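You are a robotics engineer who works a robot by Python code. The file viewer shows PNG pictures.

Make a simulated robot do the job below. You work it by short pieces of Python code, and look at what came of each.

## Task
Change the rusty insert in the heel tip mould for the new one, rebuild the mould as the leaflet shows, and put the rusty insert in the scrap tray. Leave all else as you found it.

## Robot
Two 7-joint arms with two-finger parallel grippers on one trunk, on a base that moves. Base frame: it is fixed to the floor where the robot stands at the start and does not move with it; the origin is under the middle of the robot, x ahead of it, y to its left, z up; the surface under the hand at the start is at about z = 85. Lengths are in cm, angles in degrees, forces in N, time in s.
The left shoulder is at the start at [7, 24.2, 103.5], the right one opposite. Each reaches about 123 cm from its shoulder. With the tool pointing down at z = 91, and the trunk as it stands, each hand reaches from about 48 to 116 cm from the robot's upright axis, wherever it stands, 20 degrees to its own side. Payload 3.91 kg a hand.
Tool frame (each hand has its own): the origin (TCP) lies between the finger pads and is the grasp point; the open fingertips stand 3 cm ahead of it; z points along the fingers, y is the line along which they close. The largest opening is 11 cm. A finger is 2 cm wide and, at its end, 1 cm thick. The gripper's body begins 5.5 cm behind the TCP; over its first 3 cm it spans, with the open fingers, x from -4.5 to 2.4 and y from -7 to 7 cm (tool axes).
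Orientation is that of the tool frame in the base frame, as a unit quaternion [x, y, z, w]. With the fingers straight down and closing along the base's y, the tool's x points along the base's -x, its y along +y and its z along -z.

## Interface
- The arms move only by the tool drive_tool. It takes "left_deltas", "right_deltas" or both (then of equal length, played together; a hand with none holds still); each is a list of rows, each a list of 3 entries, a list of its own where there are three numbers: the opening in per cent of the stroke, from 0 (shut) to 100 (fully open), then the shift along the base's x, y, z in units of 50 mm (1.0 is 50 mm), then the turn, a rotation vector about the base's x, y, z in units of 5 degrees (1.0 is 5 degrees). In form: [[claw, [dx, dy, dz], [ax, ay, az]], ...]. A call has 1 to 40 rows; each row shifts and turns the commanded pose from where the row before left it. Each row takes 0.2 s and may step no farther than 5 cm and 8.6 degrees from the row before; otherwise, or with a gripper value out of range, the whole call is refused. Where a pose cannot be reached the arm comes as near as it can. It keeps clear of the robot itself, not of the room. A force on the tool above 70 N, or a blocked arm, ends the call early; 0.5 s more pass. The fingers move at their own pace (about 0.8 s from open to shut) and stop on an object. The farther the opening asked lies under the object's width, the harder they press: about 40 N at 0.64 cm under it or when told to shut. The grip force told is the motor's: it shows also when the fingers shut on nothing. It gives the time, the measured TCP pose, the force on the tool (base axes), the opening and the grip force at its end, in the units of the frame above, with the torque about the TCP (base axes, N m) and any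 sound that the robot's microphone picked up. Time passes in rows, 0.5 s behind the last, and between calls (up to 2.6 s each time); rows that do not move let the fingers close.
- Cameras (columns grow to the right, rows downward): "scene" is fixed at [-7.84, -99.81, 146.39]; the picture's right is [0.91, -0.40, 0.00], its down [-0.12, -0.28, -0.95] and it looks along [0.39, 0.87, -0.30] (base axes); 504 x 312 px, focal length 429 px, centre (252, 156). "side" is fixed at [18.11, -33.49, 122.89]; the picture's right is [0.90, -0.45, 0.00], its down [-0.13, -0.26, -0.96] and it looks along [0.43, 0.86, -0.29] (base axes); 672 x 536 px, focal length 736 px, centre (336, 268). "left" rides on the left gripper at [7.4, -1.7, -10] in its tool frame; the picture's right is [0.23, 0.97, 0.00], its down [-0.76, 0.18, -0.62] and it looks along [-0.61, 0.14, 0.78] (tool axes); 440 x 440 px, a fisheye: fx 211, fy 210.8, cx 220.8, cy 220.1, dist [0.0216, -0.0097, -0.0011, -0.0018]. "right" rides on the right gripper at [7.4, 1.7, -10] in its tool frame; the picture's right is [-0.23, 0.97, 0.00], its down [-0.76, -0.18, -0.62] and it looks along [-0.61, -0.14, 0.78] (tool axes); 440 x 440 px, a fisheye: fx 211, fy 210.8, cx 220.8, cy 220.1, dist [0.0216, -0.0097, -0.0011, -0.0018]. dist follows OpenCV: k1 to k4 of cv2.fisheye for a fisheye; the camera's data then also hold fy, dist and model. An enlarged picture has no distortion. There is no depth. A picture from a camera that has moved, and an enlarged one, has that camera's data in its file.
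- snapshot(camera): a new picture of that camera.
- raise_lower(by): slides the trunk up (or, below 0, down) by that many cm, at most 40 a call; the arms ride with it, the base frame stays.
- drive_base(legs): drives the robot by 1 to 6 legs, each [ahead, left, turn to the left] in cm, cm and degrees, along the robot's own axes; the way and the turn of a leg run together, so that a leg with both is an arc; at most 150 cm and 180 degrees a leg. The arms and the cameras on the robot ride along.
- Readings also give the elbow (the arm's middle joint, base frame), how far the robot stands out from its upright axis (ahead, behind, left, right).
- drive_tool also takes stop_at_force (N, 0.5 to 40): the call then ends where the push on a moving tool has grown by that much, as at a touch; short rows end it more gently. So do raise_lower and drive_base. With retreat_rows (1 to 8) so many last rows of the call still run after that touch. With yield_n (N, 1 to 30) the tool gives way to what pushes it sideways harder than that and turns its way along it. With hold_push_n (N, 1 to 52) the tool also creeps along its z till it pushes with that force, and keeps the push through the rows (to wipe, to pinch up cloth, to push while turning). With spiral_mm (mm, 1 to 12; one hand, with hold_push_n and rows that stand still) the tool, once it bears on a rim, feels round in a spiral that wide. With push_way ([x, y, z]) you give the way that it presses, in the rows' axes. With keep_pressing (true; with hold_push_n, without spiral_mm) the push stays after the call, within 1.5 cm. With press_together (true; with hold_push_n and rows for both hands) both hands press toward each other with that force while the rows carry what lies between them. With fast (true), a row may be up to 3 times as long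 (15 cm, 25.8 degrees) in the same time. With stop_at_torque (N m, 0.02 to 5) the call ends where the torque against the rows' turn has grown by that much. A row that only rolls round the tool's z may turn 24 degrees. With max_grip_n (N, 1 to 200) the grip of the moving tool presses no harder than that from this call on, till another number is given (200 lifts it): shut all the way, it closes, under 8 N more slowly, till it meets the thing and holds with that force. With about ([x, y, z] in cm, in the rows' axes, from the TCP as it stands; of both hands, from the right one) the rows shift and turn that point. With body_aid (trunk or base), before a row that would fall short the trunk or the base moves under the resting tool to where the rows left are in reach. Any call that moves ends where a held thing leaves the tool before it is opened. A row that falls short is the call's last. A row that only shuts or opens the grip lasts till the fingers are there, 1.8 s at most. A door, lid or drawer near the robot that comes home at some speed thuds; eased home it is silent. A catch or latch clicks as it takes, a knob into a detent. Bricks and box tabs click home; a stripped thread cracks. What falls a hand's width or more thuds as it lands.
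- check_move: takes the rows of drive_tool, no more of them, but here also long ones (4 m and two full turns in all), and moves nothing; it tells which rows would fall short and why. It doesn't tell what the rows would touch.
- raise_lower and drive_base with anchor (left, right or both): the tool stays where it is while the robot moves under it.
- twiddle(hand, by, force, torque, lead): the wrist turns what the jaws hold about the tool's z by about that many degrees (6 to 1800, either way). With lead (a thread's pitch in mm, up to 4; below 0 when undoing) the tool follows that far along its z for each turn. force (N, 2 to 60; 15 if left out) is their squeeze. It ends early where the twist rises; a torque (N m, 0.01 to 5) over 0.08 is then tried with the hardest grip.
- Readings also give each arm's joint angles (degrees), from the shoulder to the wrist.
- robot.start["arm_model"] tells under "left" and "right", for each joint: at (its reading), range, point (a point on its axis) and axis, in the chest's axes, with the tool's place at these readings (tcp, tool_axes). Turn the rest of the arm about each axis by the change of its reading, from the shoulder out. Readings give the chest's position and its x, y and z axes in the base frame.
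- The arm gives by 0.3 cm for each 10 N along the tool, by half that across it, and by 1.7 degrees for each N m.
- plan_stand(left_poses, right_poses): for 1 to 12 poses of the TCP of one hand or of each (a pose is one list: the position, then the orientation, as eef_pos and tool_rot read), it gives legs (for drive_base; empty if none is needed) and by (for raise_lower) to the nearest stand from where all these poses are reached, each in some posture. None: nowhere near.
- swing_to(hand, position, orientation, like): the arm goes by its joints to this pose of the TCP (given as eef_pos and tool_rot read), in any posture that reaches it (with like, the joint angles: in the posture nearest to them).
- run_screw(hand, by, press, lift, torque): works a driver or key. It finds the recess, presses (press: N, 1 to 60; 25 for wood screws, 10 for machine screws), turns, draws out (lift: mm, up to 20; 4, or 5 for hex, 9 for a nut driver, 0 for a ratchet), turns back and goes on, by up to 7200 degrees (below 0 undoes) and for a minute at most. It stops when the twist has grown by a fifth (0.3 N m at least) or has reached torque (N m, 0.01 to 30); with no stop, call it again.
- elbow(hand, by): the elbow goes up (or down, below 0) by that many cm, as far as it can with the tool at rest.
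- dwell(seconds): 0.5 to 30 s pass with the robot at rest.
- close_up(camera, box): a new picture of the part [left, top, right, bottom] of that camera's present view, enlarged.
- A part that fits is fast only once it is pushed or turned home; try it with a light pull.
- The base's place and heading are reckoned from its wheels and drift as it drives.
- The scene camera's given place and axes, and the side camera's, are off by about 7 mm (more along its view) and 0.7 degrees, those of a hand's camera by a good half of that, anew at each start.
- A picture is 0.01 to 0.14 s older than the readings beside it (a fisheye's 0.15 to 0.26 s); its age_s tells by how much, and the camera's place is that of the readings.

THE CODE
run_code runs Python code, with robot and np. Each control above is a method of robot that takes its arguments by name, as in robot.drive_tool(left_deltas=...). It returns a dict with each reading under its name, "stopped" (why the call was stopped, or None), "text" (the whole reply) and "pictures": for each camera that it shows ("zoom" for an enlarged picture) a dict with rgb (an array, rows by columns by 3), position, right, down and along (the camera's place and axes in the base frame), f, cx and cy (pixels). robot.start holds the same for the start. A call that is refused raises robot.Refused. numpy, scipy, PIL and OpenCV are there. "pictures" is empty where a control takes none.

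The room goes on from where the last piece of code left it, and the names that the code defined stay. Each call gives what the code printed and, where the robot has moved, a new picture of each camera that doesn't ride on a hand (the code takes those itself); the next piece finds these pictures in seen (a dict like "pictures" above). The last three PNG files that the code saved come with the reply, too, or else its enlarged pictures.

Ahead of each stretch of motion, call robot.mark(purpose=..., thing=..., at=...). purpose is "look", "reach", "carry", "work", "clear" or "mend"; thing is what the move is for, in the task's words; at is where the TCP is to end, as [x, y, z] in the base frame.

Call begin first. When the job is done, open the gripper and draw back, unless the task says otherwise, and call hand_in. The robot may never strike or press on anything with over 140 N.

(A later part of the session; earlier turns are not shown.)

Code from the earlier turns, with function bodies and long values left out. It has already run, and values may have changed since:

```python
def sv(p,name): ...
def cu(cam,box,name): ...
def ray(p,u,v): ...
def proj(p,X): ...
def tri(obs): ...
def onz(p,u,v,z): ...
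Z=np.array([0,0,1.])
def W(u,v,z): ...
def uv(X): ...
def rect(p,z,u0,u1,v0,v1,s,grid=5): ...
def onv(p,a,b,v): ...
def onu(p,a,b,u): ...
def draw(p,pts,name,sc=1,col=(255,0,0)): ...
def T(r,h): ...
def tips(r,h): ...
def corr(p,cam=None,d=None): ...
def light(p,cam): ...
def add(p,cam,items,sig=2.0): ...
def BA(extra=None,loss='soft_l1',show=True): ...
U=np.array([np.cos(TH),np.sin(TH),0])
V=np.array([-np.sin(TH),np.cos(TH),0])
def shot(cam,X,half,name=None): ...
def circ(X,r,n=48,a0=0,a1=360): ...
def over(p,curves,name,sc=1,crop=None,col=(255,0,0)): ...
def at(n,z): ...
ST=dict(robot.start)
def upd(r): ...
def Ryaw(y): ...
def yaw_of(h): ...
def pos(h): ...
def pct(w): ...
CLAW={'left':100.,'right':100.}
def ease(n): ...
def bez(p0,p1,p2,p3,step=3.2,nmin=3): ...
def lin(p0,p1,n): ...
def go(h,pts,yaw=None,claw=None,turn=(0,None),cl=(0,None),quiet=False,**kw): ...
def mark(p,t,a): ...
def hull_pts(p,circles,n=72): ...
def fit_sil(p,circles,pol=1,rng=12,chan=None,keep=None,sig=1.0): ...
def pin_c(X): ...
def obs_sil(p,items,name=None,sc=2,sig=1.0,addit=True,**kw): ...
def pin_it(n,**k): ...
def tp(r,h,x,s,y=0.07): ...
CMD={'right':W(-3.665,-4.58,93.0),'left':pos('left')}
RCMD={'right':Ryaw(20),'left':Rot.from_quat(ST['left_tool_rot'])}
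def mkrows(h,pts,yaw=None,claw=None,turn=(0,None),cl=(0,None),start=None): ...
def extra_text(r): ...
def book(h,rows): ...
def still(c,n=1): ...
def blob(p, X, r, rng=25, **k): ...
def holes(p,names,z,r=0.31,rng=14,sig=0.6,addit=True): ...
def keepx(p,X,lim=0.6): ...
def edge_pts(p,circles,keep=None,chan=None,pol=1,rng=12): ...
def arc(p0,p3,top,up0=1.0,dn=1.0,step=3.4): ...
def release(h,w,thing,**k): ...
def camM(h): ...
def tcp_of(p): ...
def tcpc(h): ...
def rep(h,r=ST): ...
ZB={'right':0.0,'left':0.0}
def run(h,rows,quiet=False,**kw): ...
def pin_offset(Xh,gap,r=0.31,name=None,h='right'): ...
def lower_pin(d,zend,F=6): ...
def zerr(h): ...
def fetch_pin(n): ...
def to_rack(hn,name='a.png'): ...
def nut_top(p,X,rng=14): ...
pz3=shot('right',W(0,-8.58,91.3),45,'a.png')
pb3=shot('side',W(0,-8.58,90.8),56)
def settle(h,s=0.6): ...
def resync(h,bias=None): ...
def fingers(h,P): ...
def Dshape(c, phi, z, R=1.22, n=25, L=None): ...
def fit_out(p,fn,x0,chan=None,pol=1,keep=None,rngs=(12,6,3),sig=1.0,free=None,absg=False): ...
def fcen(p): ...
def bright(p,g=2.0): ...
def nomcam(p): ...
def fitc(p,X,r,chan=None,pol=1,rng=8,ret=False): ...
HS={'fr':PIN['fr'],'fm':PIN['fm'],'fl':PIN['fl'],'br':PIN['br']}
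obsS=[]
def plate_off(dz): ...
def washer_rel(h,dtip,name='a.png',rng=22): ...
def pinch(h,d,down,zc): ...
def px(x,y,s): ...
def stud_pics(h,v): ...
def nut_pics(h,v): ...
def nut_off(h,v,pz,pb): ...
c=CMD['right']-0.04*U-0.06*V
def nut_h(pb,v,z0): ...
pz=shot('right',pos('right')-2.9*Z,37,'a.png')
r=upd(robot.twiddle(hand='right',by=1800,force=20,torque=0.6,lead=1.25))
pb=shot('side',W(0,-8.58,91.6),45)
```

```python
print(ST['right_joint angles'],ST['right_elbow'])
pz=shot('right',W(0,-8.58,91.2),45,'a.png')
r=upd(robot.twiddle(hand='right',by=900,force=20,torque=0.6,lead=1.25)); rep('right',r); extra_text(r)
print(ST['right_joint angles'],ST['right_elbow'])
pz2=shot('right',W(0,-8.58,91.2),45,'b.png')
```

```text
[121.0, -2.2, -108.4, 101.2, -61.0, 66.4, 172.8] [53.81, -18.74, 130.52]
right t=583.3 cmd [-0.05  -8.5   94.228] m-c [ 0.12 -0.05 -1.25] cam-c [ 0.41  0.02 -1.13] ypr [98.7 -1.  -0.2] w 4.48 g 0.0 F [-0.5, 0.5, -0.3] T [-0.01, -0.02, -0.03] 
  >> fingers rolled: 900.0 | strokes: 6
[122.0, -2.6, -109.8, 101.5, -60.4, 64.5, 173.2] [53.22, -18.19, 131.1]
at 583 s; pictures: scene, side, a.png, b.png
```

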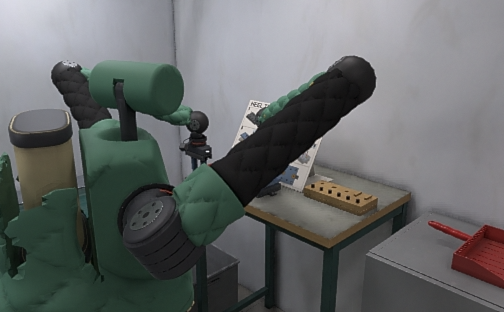

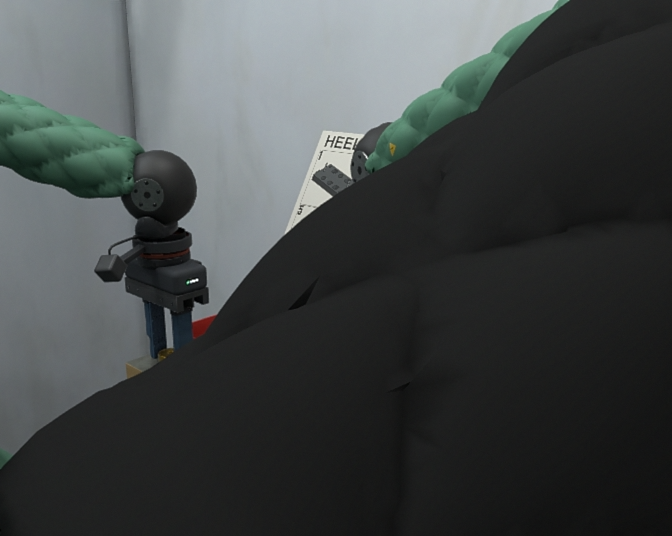

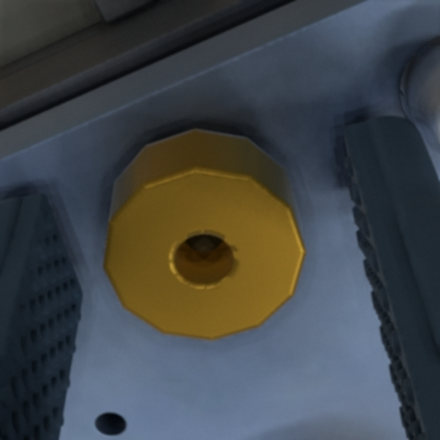

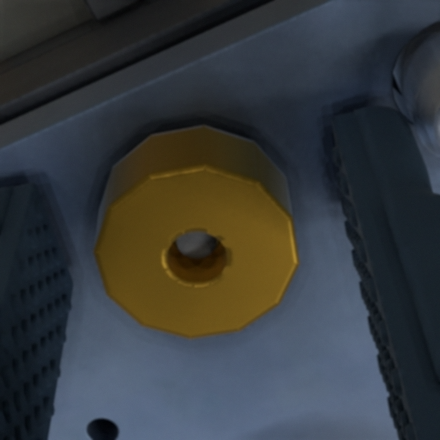

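```python
print(r['text'][-300:])
g=shot('left',W(0,-8.58,91),22); over(bright(g,1.3),[circ(W(0,-8.58,91.83),1.45,30)],'a.png',2)
z=shot('right',W(0,-8.58,91.5),22); over(bright(z,1.5),[],'b.png',1.5)
over(bright(pz3,1.5),[],'c.png',3,crop=[120,150,340,370])
```

```text
ght_elbow: [53.22, -18.19, 131.1]
trunk travel left (down, up): [-48.3, 45.7]
robot x, y, heading: [0.07, 0.27, 0.0]
stands out: [64.3, 27.0, 83.0, 30.8]
chest position: [0.52, 0.6, 103.77]
chest axes: [[1.0, 0.0, -0.0058], [0.0, 1.0, -0.0054], [0.0058, 0.0054, 1.0]]
fingers rolled: 900.0
strokes: 6
at 583 s; pictures: a.png, b.png, c.png
```

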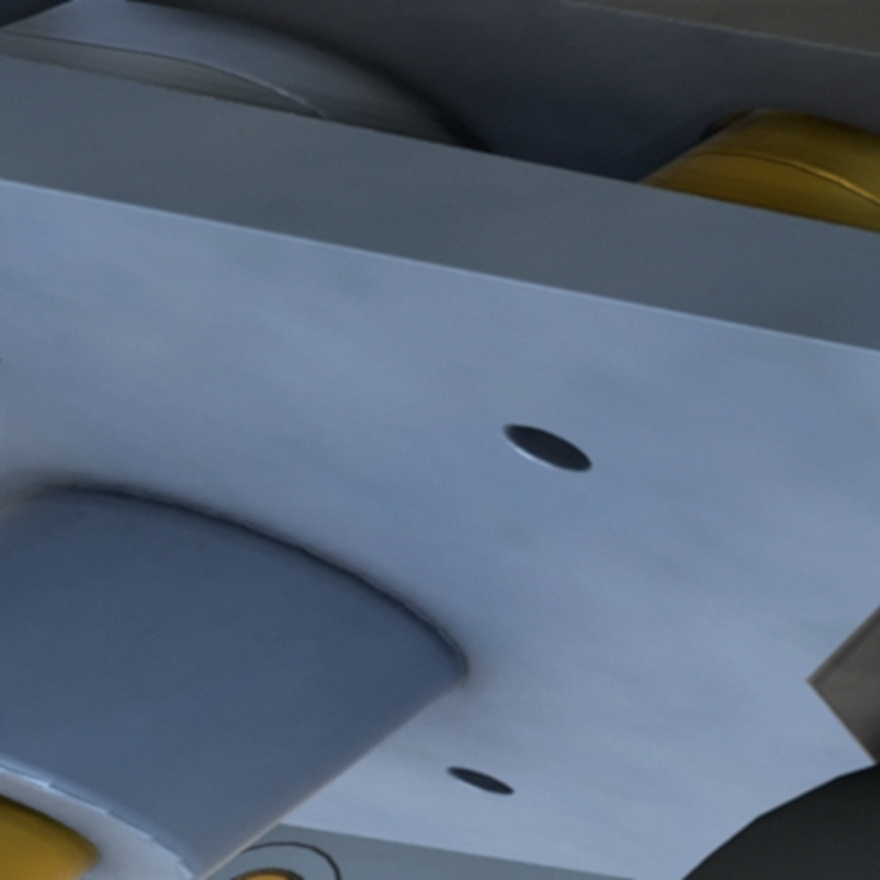

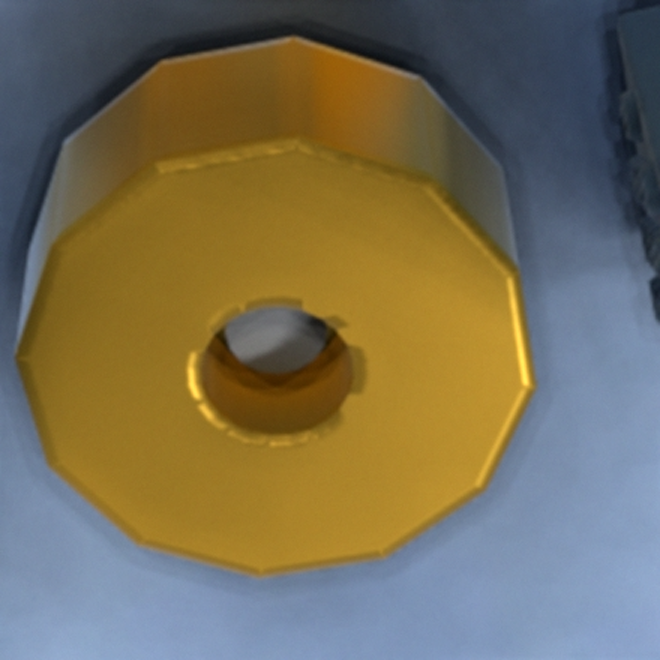

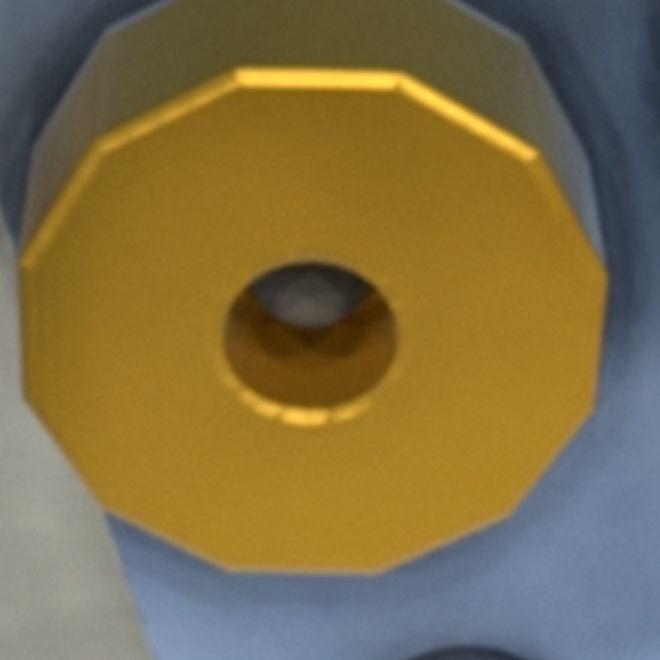

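```python
g=shot('left',W(0,7,90),45)
def box(z): return np.concatenate([np.linspace(W(*a_,z),W(*b_,z),25) for a_,b_ in (((-5.8,-10.2),(-5.8,10.2)),((-5.8,10.2),(5.8,10.2)))])
over(bright(g,1.2),[box(89.8),box(88.62),box(87.42),circ(W(0,8.58,91.2),.31,12),circ(W(0,8.58,89.96),.8,24)],'a.png',2)
s=shot('scene',W(0,4,89),30,'b.png')
```

```text
at 583 s; pictures: a.png, b.png
```

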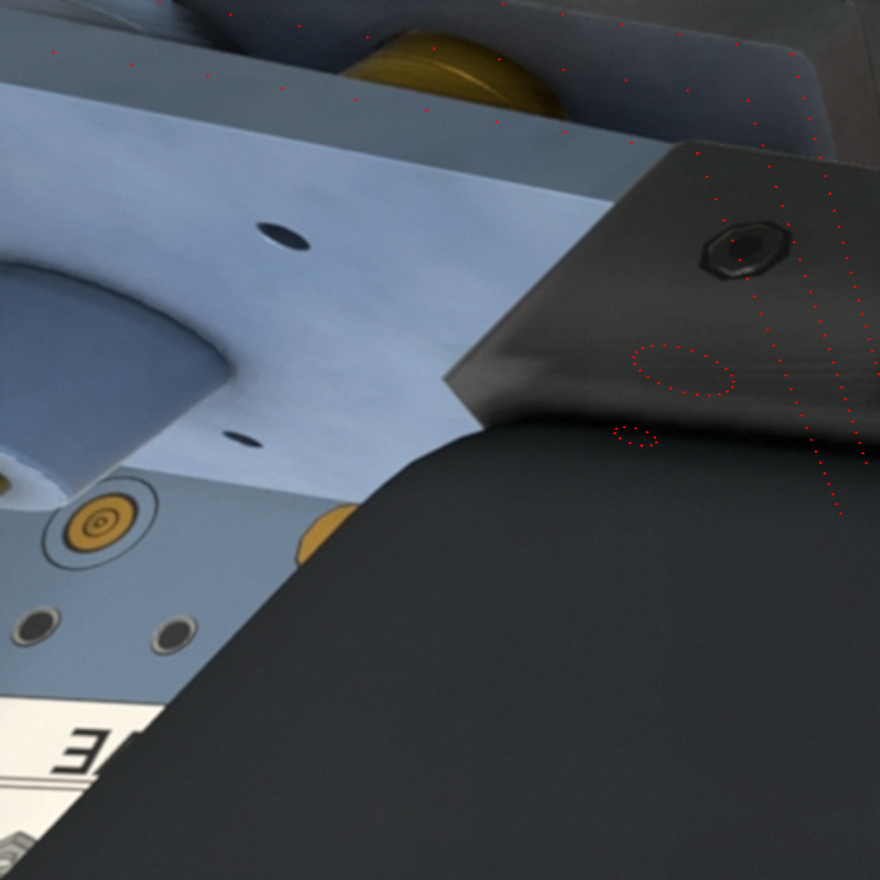

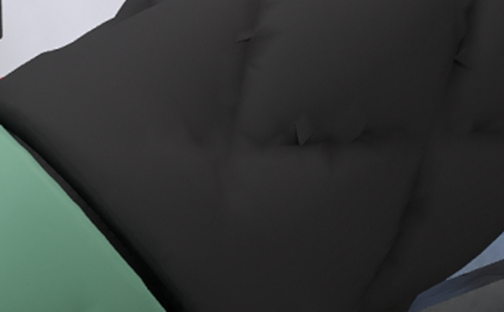

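```python
resync('right',(0.18,-0.03,-0.08)); CLAW['right']=pct(4.48)
pz=shot('right',W(0,-8.58,91.2),45); t=fcen(pz)
q,rms,fr=nut_top(pz,W(0,-8.58,91.62),30); A=onz(pz,*q,91.62); print('nut - fingers',uv(A)-uv(t),rms,fr,uv(CMD['right']),yaw_of('right'))
def roll(h,deg,c,step=20):
    n=int(np.ceil(abs(deg)/step)); ax=-RCMD[h].apply([0,0,1])   # + is anticlockwise from above
    return [[float(c),[0,0,0],[float(x) for x in ax*deg/n/5]] for _ in range(n)]
tgt=W(-0.03,-8.52,93.5)
rows=mkrows('right',[tgt],yaw=105,claw=pct(3.8))
print(robot.check_move(right_deltas=rows+roll('right',275,0))['text'])
over(pz,[circ(A,.42,20)]+fingers('right',t),'a.png',1.5)
```

```text
nut - fingers [-0.016 -0.004 -1.475] 0.5565155019211151 0.8333333333333334 [-0.017 -8.484 93.118] [98.762 -1.206 -0.174]
every row is in reach
at 583 s; pictures: scene, side, a.png
```

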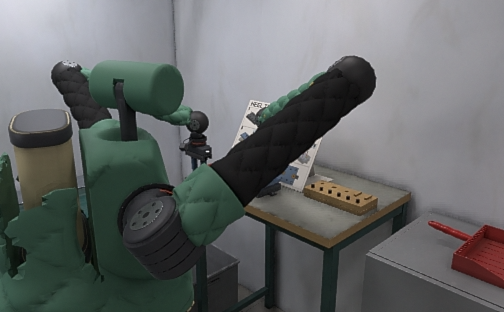

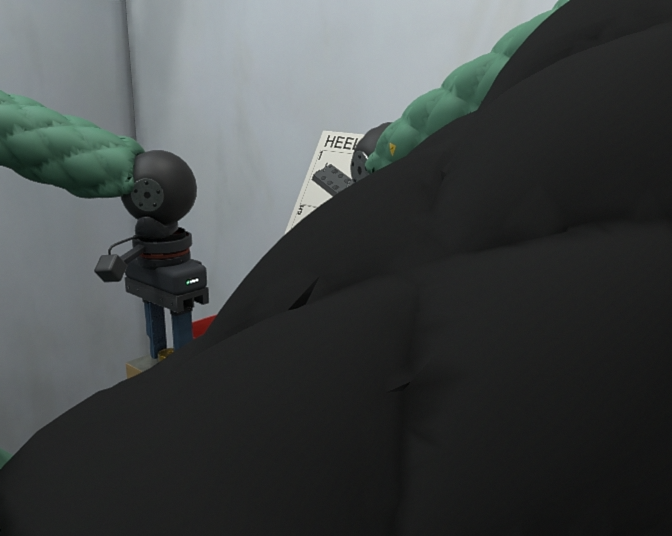

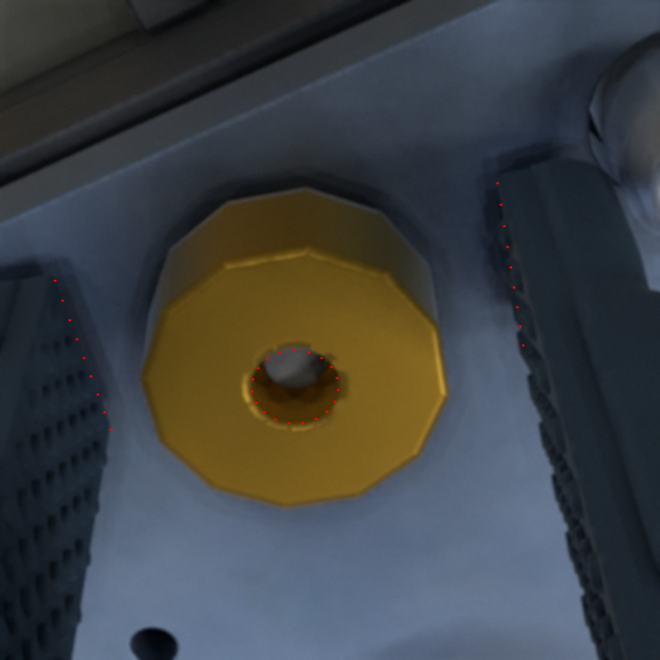

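```python
mark('mend','loosen the right nut so the plate lies flat',W(-0.02,-8.49,93.5))
tgt=CMD['right'].copy(); tgt[2]=93.5
run('right',mkrows('right',[tgt],yaw=100,claw=pct(3.8))+still(0),max_grip_n=25)
r=run('right',roll('right',280,0))
print(ST['right_joint angles'],ST['right_elbow'])
release('right',3.8,'right nut')
mark('look','side view of the mould',CMD['right'])
if ST['right_elbow'][2]>112:
    r=upd(robot.elbow(hand='right',by=106-ST['right_elbow'][2])); rep('right',r); extra_text(r)
print(ST['right_joint angles'],ST['right_elbow'])
S=shot('side',W(0,0,89.5),120,'a.png')
pb=shot('side',W(0,-8.58,91.6),45); nut_h(pb,-8.58,91.8); over(bright(pb,1.3),[],'b.png',1.3)
pb=shot('side',W(0,8.58,90.6),45); over(bright(pb,1.3),[],'c.png',1.3)
```

```text
right t=584.4 cmd [-0.017 -8.484 93.5  ] m-c [ 0.21 -0.04 -0.04] cam-c [ 0.17 -0.02 -0.09] ypr [100.1   0.1   0.1] w 2.84 g 23.7 F [-2.5, -0.2, 0.8] T [-0.01, -0.04, 0.01] 
right t=587.6 cmd [-0.017 -8.484 93.5  ] m-c [ 0.18 -0.09  0.01] cam-c [ 0.32 -0.1   0.07] ypr [20.4 -0.3 -0.2] w 2.84 g 22.3 F [1.0, -2.4, 7.4] T [0.01, 0.02, -0.07] 
[98.6, 0.7, -87.9, 101.0, -81.8, 90.4, -99.9] [60.74, -20.87, 111.84]
[98.6, 0.7, -87.9, 101.0, -81.5, 90.6, -100.4] [60.74, -20.87, 111.84]
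nut top z 91.75 lateral 0.03 rms 0.68 ok 1.00
at 589 s; pictures: scene, side, a.png, b.png, c.png
```

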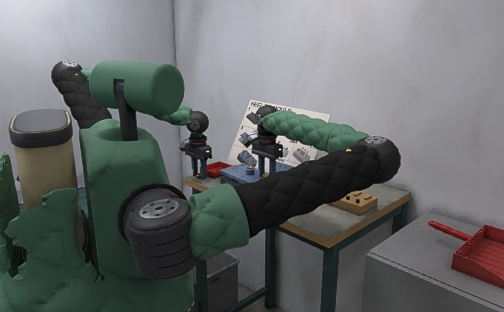

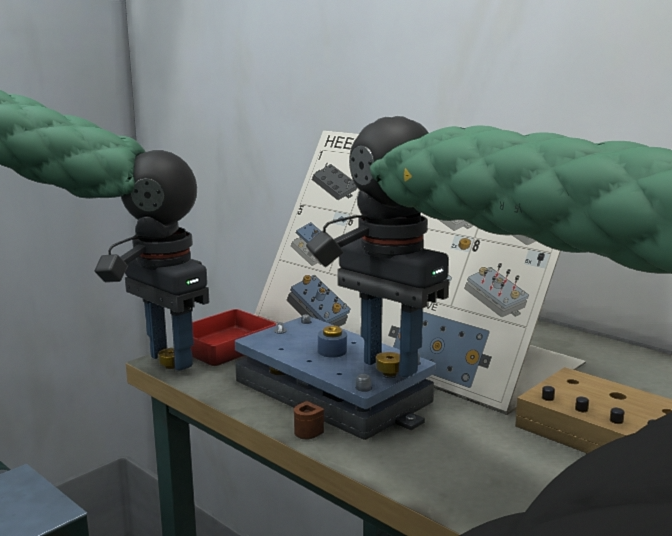

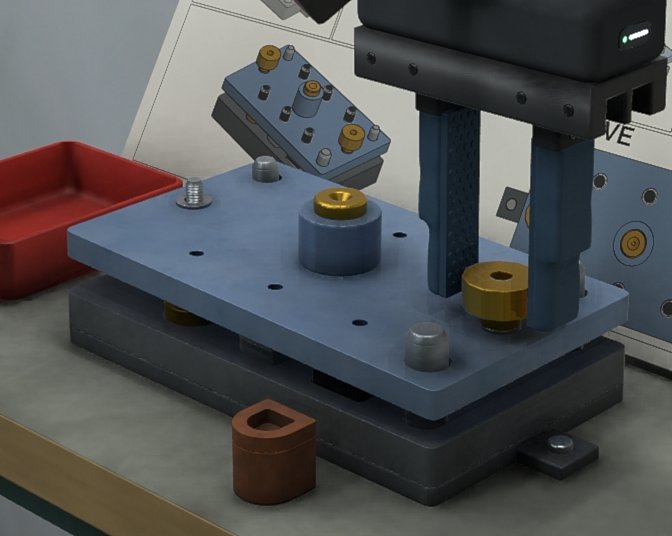

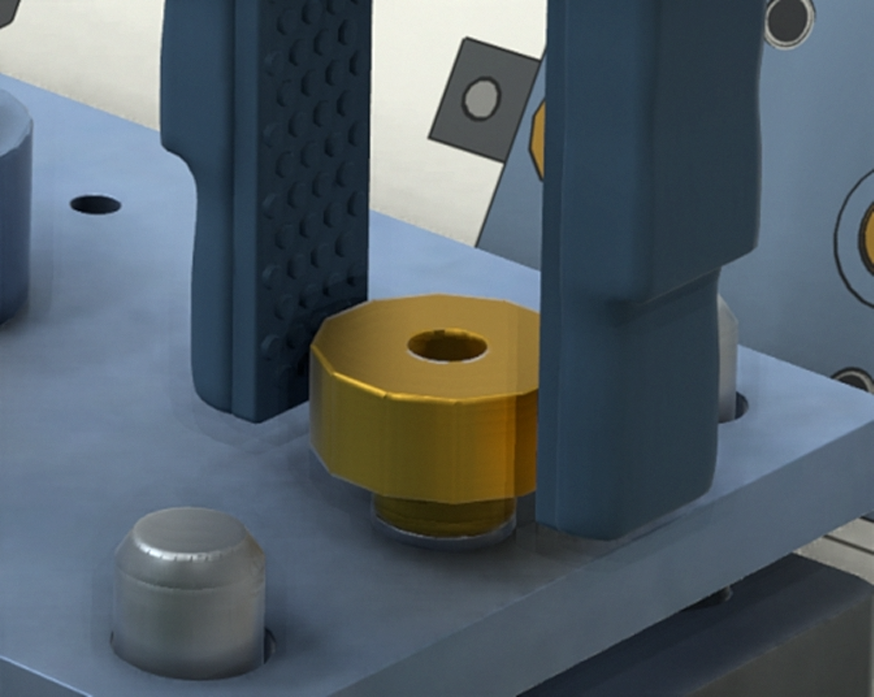

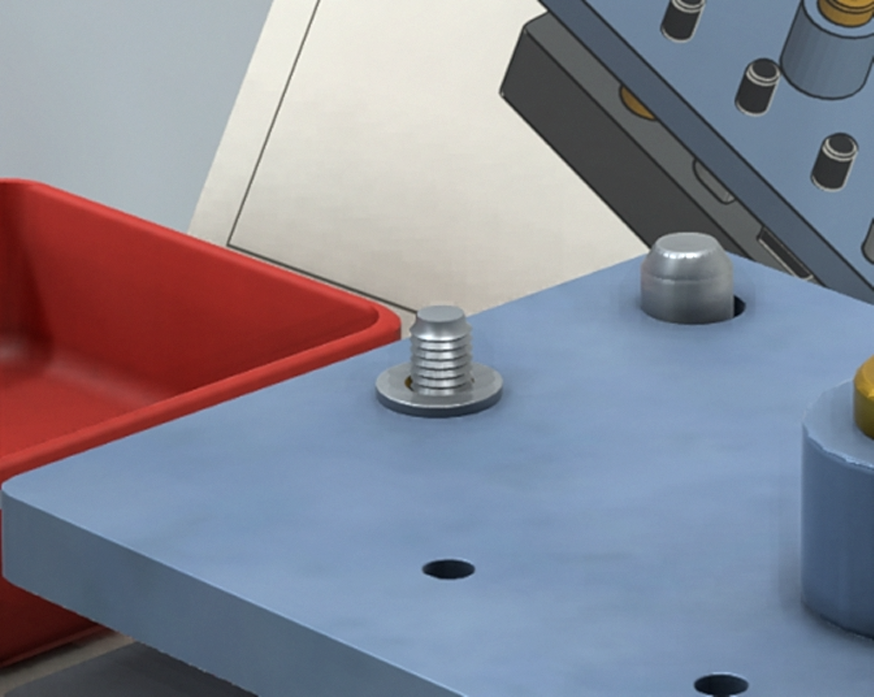

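```python
def plate_level(S):
    out={}
    for (X0,_),n in zip(obsS,HS):
        q1,r1,f1=fitc(S,X0+0.05*Z,.31,rng=9); e=q1-proj(S,X0); zz=proj(S,X0+Z)-proj(S,X0); out[n]=round(float(e[1]/zz[1]),3); print(n,'px',e.round(1),'dz',out[n],'rms %.2f'%r1)
    return out
z0=nut_h(pb3,-8.58,91.85)
z1=nut_h(shot('side',W(0,-8.58,90.8),56),-8.58,91.8)
plate_level(S); print((z0-z1)/0.125*360)
```

```text
nut top z 91.81 lateral 0.03 rms 0.55 ok 1.00
nut top z 91.75 lateral 0.03 rms 0.48 ok 1.00
fr px [ 1.8 -0.4] dz 0.018 rms 0.14
fm px [ 2.1 -3. ] dz 0.129 rms 0.16
fl px [ 1.9 -5.4] dz 0.241 rms 0.22
br px [ 6.  -1.8] dz 0.08 rms 0.99
167.2199659255739
at 589 s; pictures: 668_zoom.png
```

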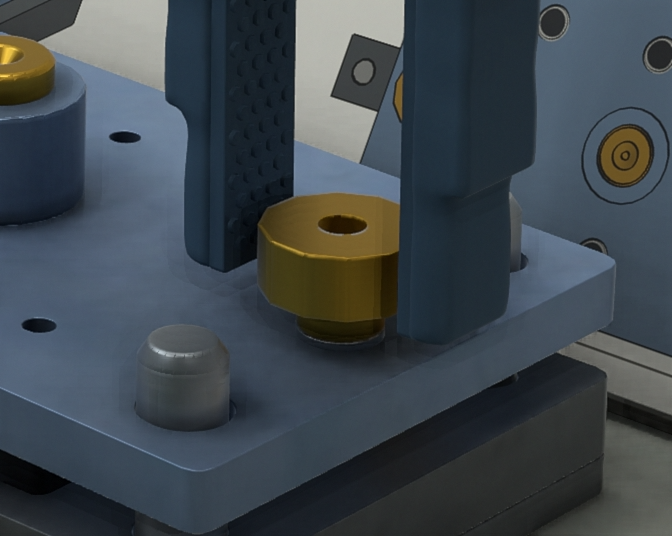

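```python
mark('mend','loosen the right nut so the plate lies flat',CMD['right']+0.05*Z)
c=CLAW['right']
run('right',roll('right',-200,c)+still(0),max_grip_n=25)
run('right',roll('right',200,0))
release('right',3.9,'right nut')
settle('right',0.5)
S=shot('side',W(0,0,89.5),120,'a.png'); plate_level(S)
pb=shot('side',W(0,-8.58,90.8),56,'b.png'); nut_h(pb,-8.58,91.8)
```

```text
right t=592.6 cmd [-0.017 -8.484 93.5  ] m-c [ 0.33 -0.08 -0.09] cam-c [ 0.38 -0.18 -0.24] ypr [-179.8    0.    -0.2] w 2.86 g 22.1 F [1.4, -0.5, 1.3] T [0.11, -0.08, -0.02] 
right t=595.0 cmd [-0.017 -8.484 93.5  ] m-c [ 0.18 -0.07 -0.05] cam-c [ 0.24 -0.04 -0.01] ypr [20.4  0.1  0.2] w 2.71 g 23.0 F [-2.4, -0.7, 1.9] T [0.0, -0.01, -0.06] 
fr px [ 0.6 -0.3] dz 0.013 rms 0.14
fm px [ 0.9 -0.5] dz 0.019 rms 0.11
fl px [ 0.8 -0.5] dz 0.022 rms 0.21
br px [ 7. -3.] dz 0.133 rms 0.81
nut top z 91.81 lateral 0.03 rms 0.57 ok 1.00
at 596 s; pictures: scene, side, a.png, b.png
```

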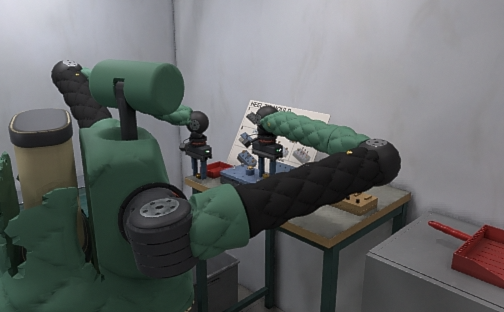

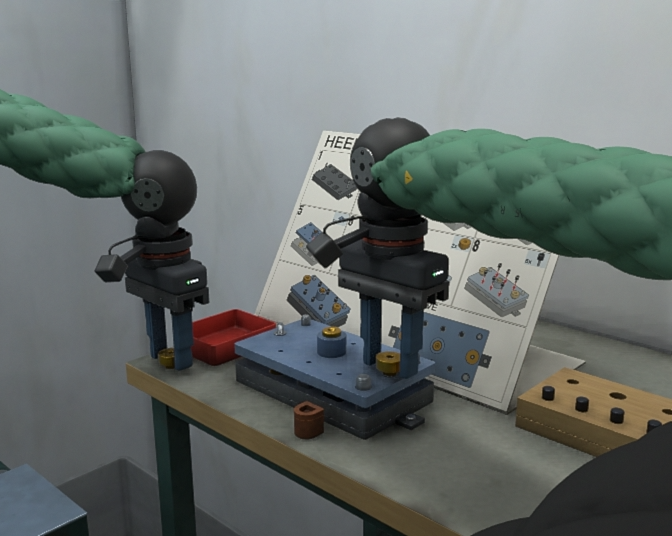

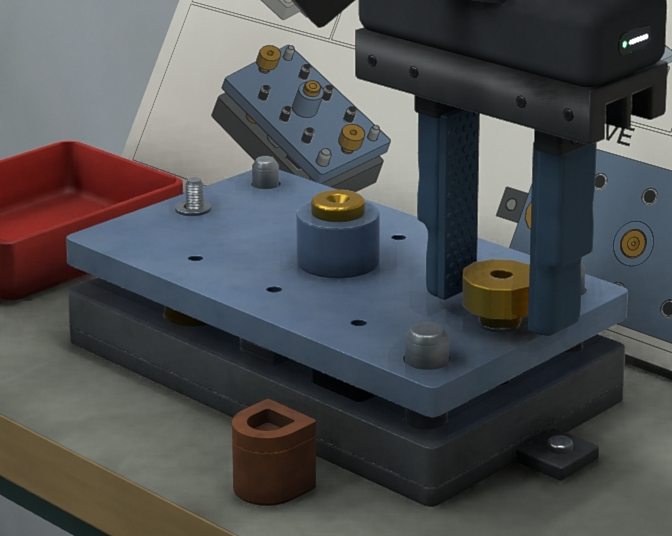

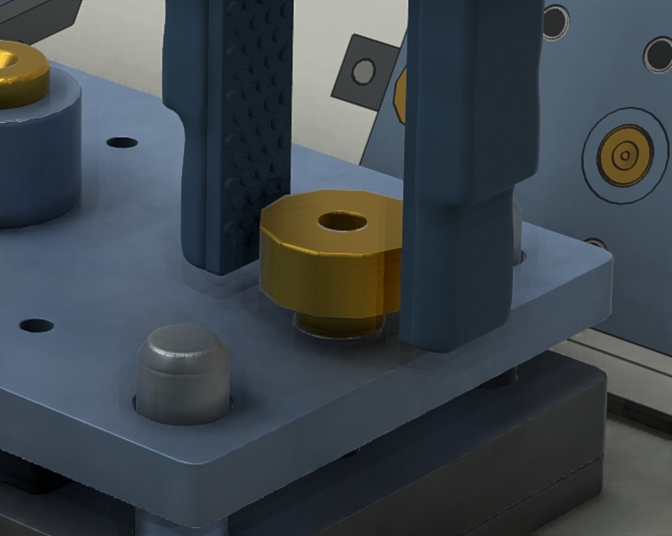

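```python
tgt=W(-1.0,-19.5,96.2); mark('clear','right nut',tgt); p0=CMD['right']; NUTR_ON=p0.copy()
go('right',[p0+0.6*Z,p0+1.7*Z]+bez(p0+1.7*Z,p0+4.5*Z,tgt+4*V+0.5*Z,tgt,2.6),yaw=20)
pz=shot('left',pos('left')-2*Z,45); t=fcen(pz); X=t-(88.62-86.95)*Z
q,rms,fr=nut_top(pz,X,22); A=onz(pz,*q,X[2]); dn=(A-t)*[1,1,0]; print('nut - fingers',uv(A)-uv(t),rms,fr)
assert np.linalg.norm(dn)<0.4
mark('reach','left nut',CMD['left']+dn)
run('left',mkrows('left',[CMD['left']+dn],claw=pct(3.7))+still(0),max_grip_n=25)
assert 2.75<ST['left_width']<3.1
tgt=W(0.25,8.66,95.1); mark('carry','left nut onto its stud',W(0.25,8.66,93.9))
go('left',arc(CMD['left'],tgt,96.8,up0=3.2,dn=0,step=2.2),yaw=20)
settle('left',0.8); rep('left')
pz,pb=nut_pics('left',8.58); d=nut_off('left',8.58,pz,pb)
```

```text
right t=598.4 cmd [ -1.  -19.5  96.2] m-c [ 0.25  0.06 -0.11] cam-c [ 0.36  0.1  -0.11] ypr [20.3  0.1  0.2] w 3.94 g 0.0 F [0.6, -0.5, 0.1] T [0.0, -0.02, -0.01] 
nut - fingers [-0.077  0.144 -1.67 ] 0.18931962781364453 1.0
left t=599.2 cmd [-8.577 19.644 88.433] m-c [-0.18 -0.04  0.19] cam-c [-0.13 -0.2   0.2 ] ypr [19.9  0.  -0.1] w 2.94 g 16.0 F [-1.0, -0.4, 0.7] T [0.0, 0.01, 0.03] 
left t=602.0 cmd [ 0.25  8.66 95.1 ] m-c [-0.05 -0.18  0.19] cam-c [-0.11 -0.25  0.25] ypr [20.  -0.3  0.2] w 2.93 g 22.9 F [1.0, -0.1, 0.0] T [-0.02, -0.02, -0.03] 
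left t=602.8 cmd [ 0.25  8.66 95.1 ] m-c [-0.17 -0.14  0.23] cam-c [-0.22 -0.4   0.26] ypr [20.  -0.1  0.2] w 2.93 g 23.3 F [0.5, -0.1, -0.2] T [0.0, -0.01, -0.01] 
nut [ 0.295  8.396 93.46 ] [0.06, 0.06] washer [ 0.142  8.686 89.9  ] [0.07, 0.07] rms [0.18 0.63 0.21 0.81] [1.   0.76 1.   0.92]
washer - nut [-0.153  0.29  -3.56 ]
at 603 s; pictures: scene, side, a.png, b.png
```

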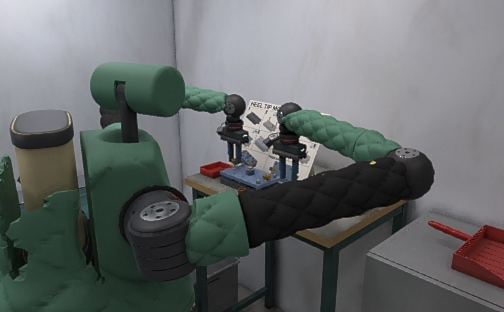

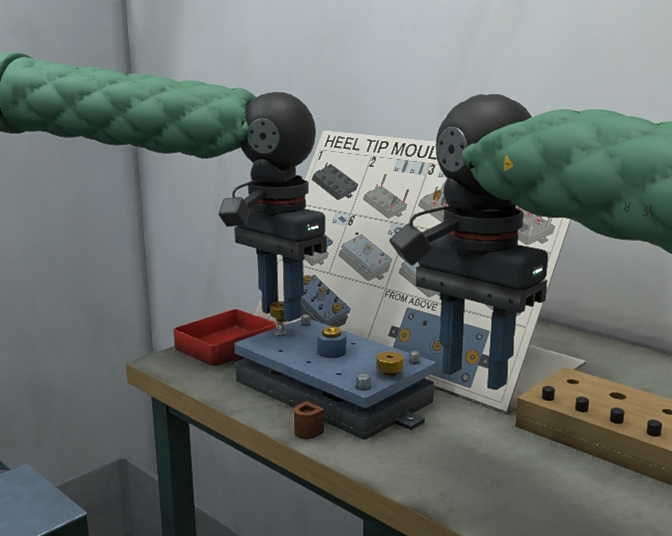

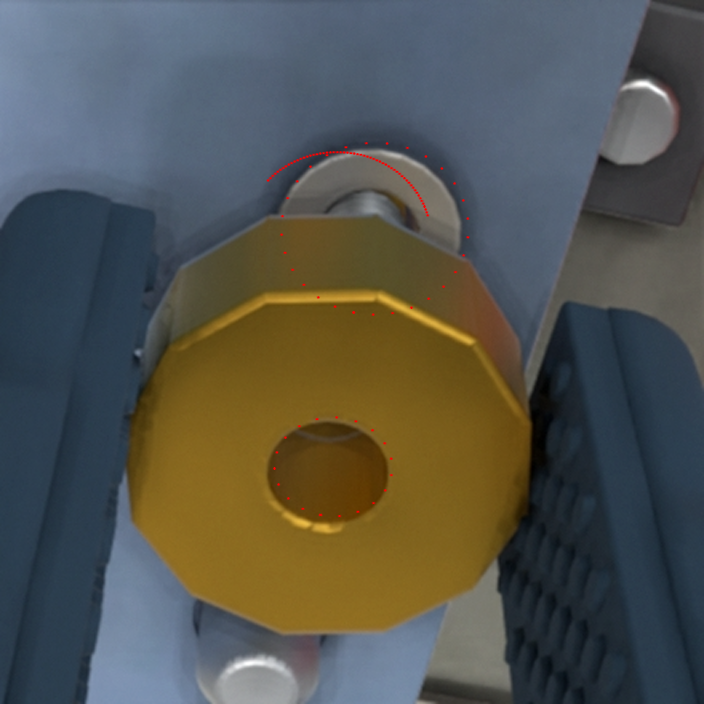

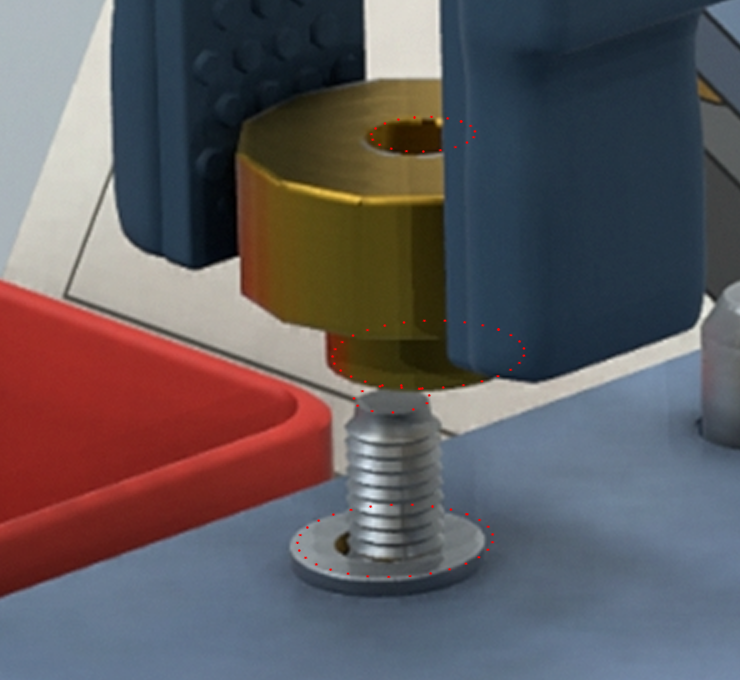

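```python
go('left',[CMD['left']-0.12*U+0.22*V-0.15*Z])
settle('left',0.7)
pz,pb=nut_pics('left',8.58); d=nut_off('left',8.58,pz,pb)
```

```text
left t=604.0 cmd [ 0.13  8.88 94.95] m-c [-0.2  -0.27  0.25] cam-c [-0.22 -0.15  0.15] ypr [19.8 -0.1  0.2] w 2.93 g 23.6 F [-0.2, -1.0, -1.4] T [0.0, -0.02, 0.0] 
nut [ 0.165  8.831 93.26 ] [0.02, 0.02] washer [ 0.192  8.798 89.839] [0.03, 0.03] rms [0.17 0.73 0.25 0.84] [1.   0.78 1.   0.92]
washer - nut [ 0.027 -0.032 -3.42 ]
at 605 s; pictures: scene, side, a.png, b.png
```

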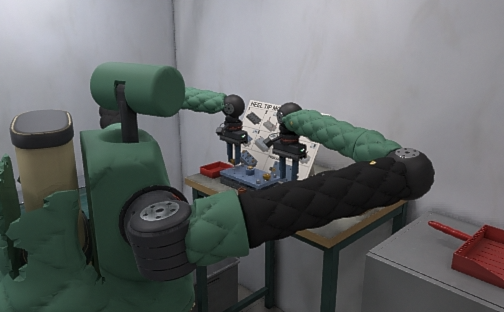

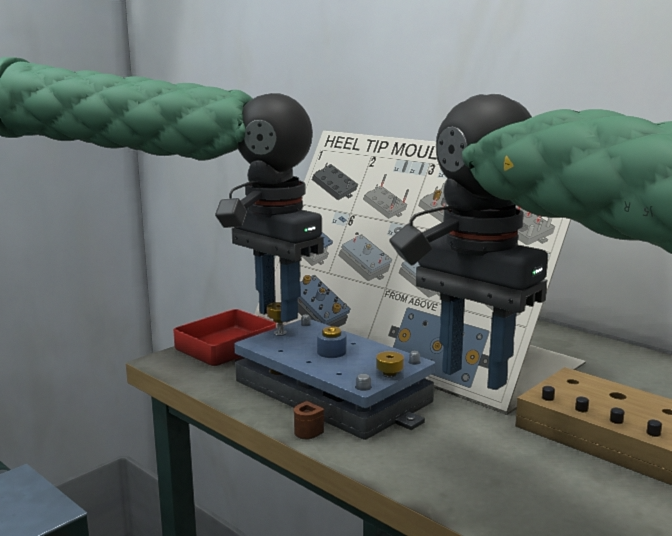

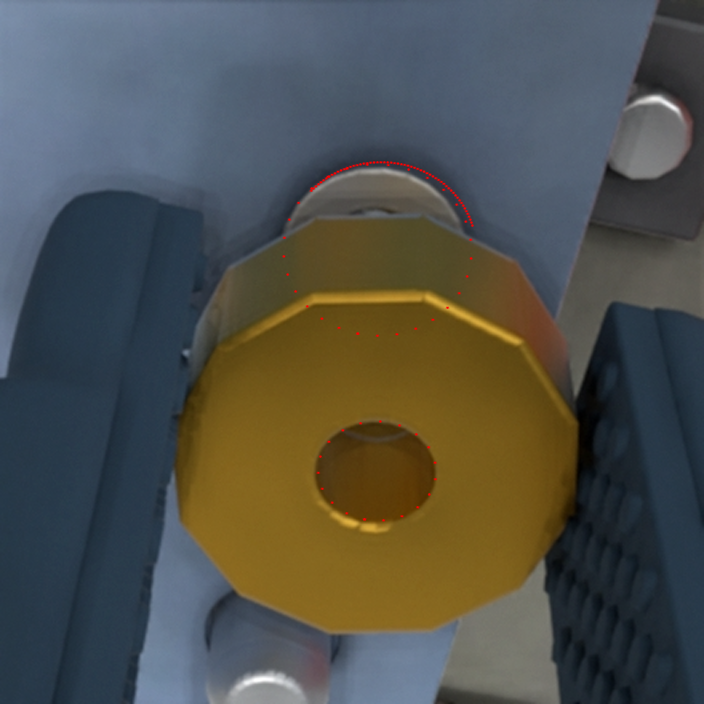

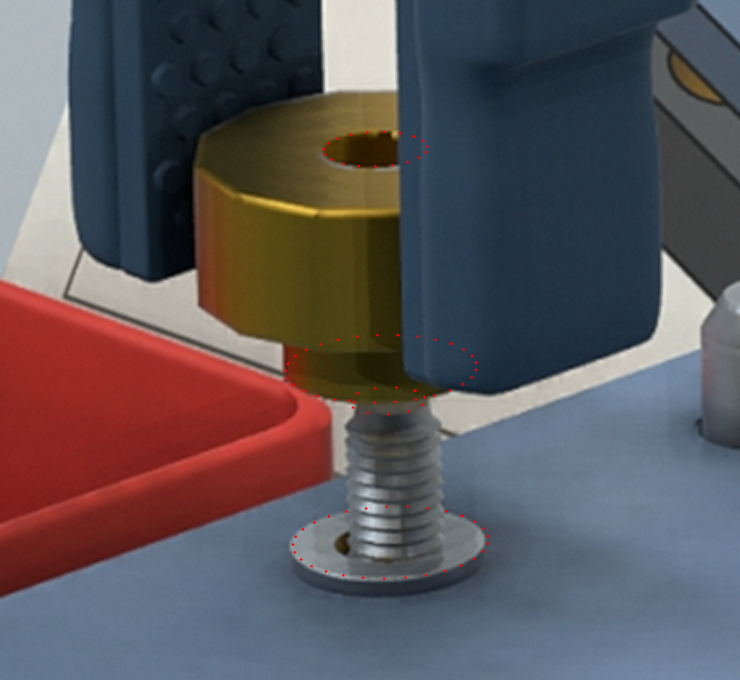

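```python
ZB['left']=0.2
c=CMD['left']+0.05*U-0.075*V
r=go('left',[c-k*Z for k in(.05,.25,.5,.75,1.0,1.2,1.4)],stop_at_force=7)
settle('left',0.5); F=np.array(ST.get('left_mean force')); print(F,F@U,F@V)
pb=shot('side',W(0,8.58,91.6),45); nut_h(pb,8.58,92.4)
over(bright(pb,1.3),[],'b.png',2,crop=[150,100,520,440])
pz=shot('left',pos('left')-2.9*Z,37,'a.png')
```

```text
left t=607.0 cmd [ 0.18   8.805 93.855] m-c [-0.15 -0.11  0.21] cam-c [-0.22 -0.27  0.19] ypr [19.8 -0.2  0.2] w 2.93 g 23.3 F [-0.6, -0.1, -0.4] T [-0.06, -0.02, -0.01] STOP: stopped in row 7 (left hand): the force on the tool changed by as much as was asked; the commanded pose now lies on the row's line, as far along as the tool got
[-0.47 -0.22 -0.62] -0.5168999633010241 -0.045982909209835575
nut top z 92.27 lateral 0.02 rms 0.68 ok 0.76
at 608 s; pictures: scene, side, b.png, a.png
```

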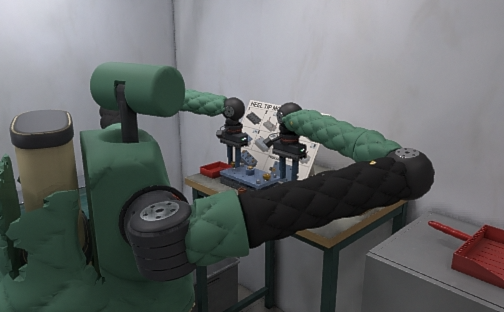

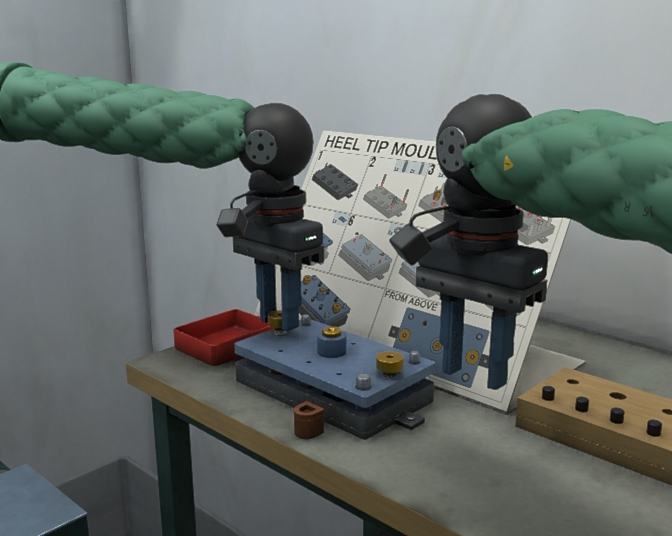

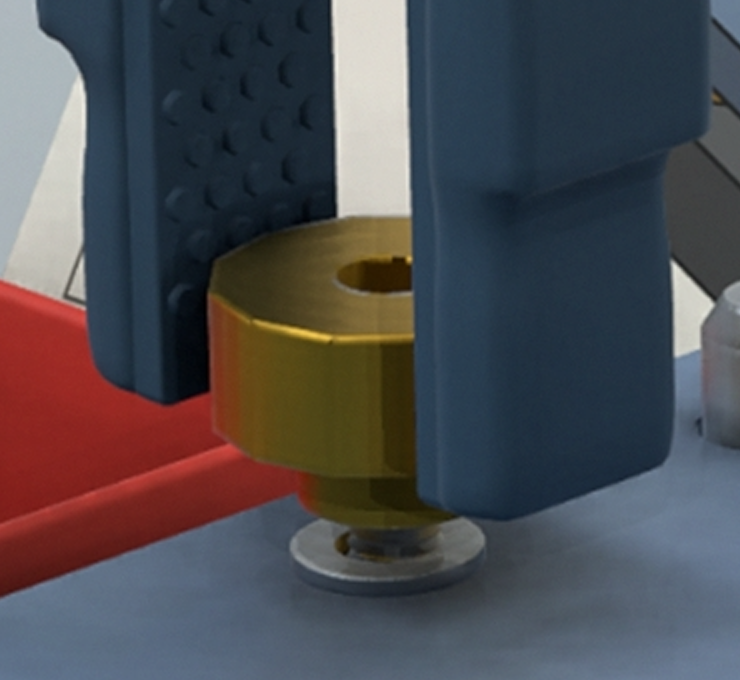

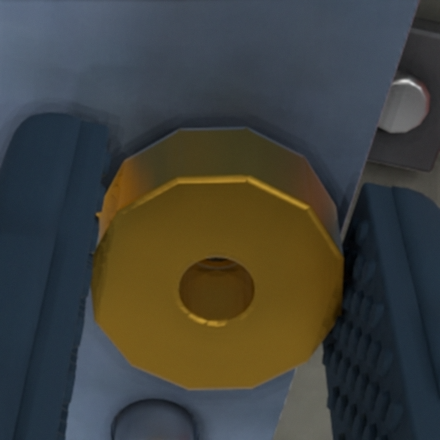

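```python
mark('work','screw the left nut down',CMD['left']-0.47*Z)
print(ST['left_joint angles'])
rows=mkrows('left',[CMD['left']-0.09*Z])+roll('left',-220,0,22)
print(robot.check_move(left_deltas=rows)['text'])
r=run('left',rows,stop_at_torque=0.3); print(ST['left_joint angles'])
pb=shot('side',W(0,8.58,91.6),45); nut_h(pb,8.58,92.2)
over(bright(pb,1.3),[],'b.png',2,crop=[150,100,520,440])
```

```text
[1.3, 105.4, 4.9, 134.0, 104.6, -83.7, 63.6]
every row is in reach
left t=610.2 cmd [ 0.18   8.805 93.765] m-c [-0.05 -0.18  0.18] cam-c [-0.15 -0.18  0.  ] ypr [159.7   0.3  -0.2] w 2.93 g 23.3 F [10.4, 0.9, 0.8] T [0.06, -0.28, 0.01] 
[-7.4, 96.8, 17.8, 134.0, 101.3, -92.4, -154.6]
nut top z 92.69 lateral -0.43 rms 0.87 ok 0.76
at 610 s; pictures: scene, side, b.png
```

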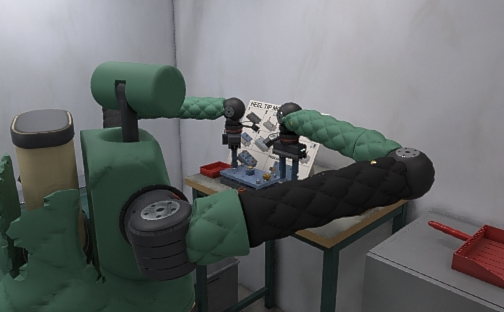

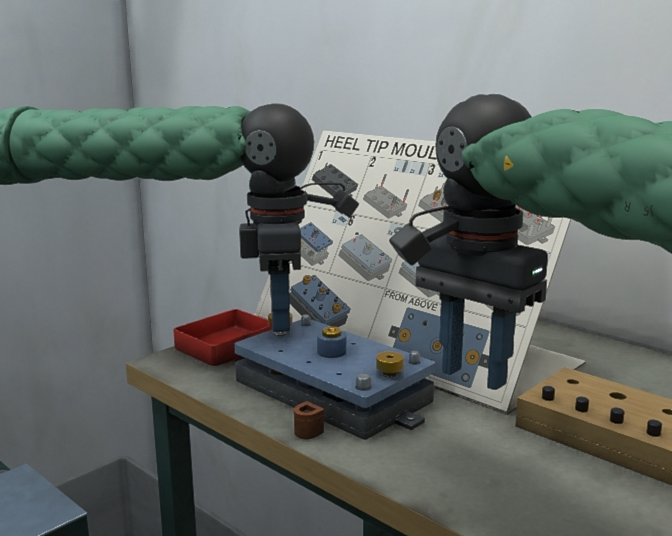

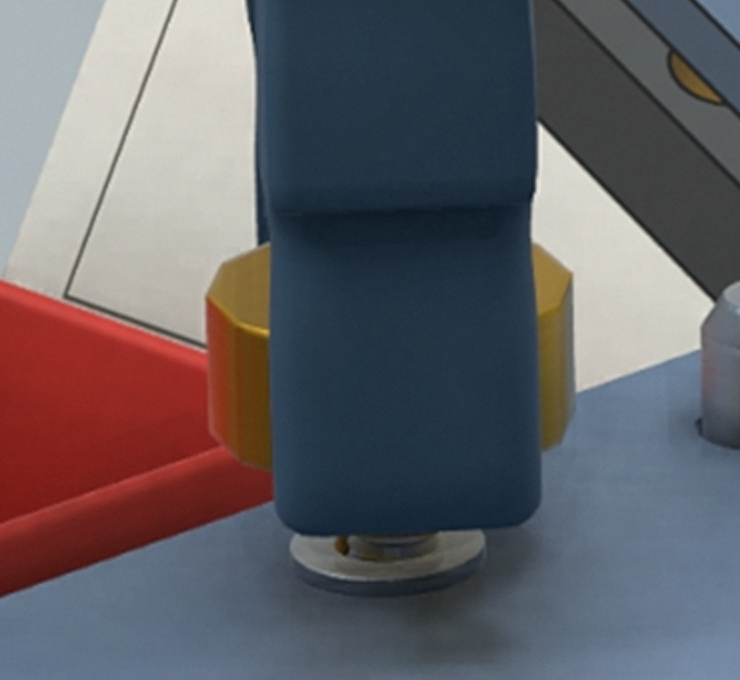

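```python
c=pct(3.8)
r=run('left',still(c)+roll('left',260,c,22))
settle('left',0.5); print(ST['left_joint angles'])
pb=shot('side',W(0,8.58,91.6),45); zt=nut_h(pb,8.58,92.2)
over(bright(pb,1.3),[],'b.png',2,crop=[150,100,520,440])
pz=shot('left',pos('left')-2*Z,45); t=fcen(pz); X=t-(CMD['left'][2]+0.19-zt-0.04)*Z
q,rms,fr=nut_top(pz,X,22); A=onz(pz,*q,X[2]); print('nut - fingers',uv(A)-uv(t),rms,fr); over(pz,[circ(A,.42,20)]+fingers('left',t),'a.png',1.3)
```

```text
left t=614.1 cmd [ 0.18   8.805 93.765] m-c [-0.1  -0.13  0.07] cam-c [-0.15 -0.2   0.14] ypr [60.   0.   0.3] w 3.83 g 0.1 F [0.1, -0.5, -1.0] T [0.01, 0.02, 0.01] 
[1.7, 109.2, 2.1, 133.9, 106.3, -79.7, 102.2]
nut top z 92.19 lateral 0.04 rms 0.63 ok 1.00
nut - fingers [ 0.048 -0.038 -1.721] 0.22280683686162234 1.0
at 615 s; pictures: scene, side, b.png, a.png
```

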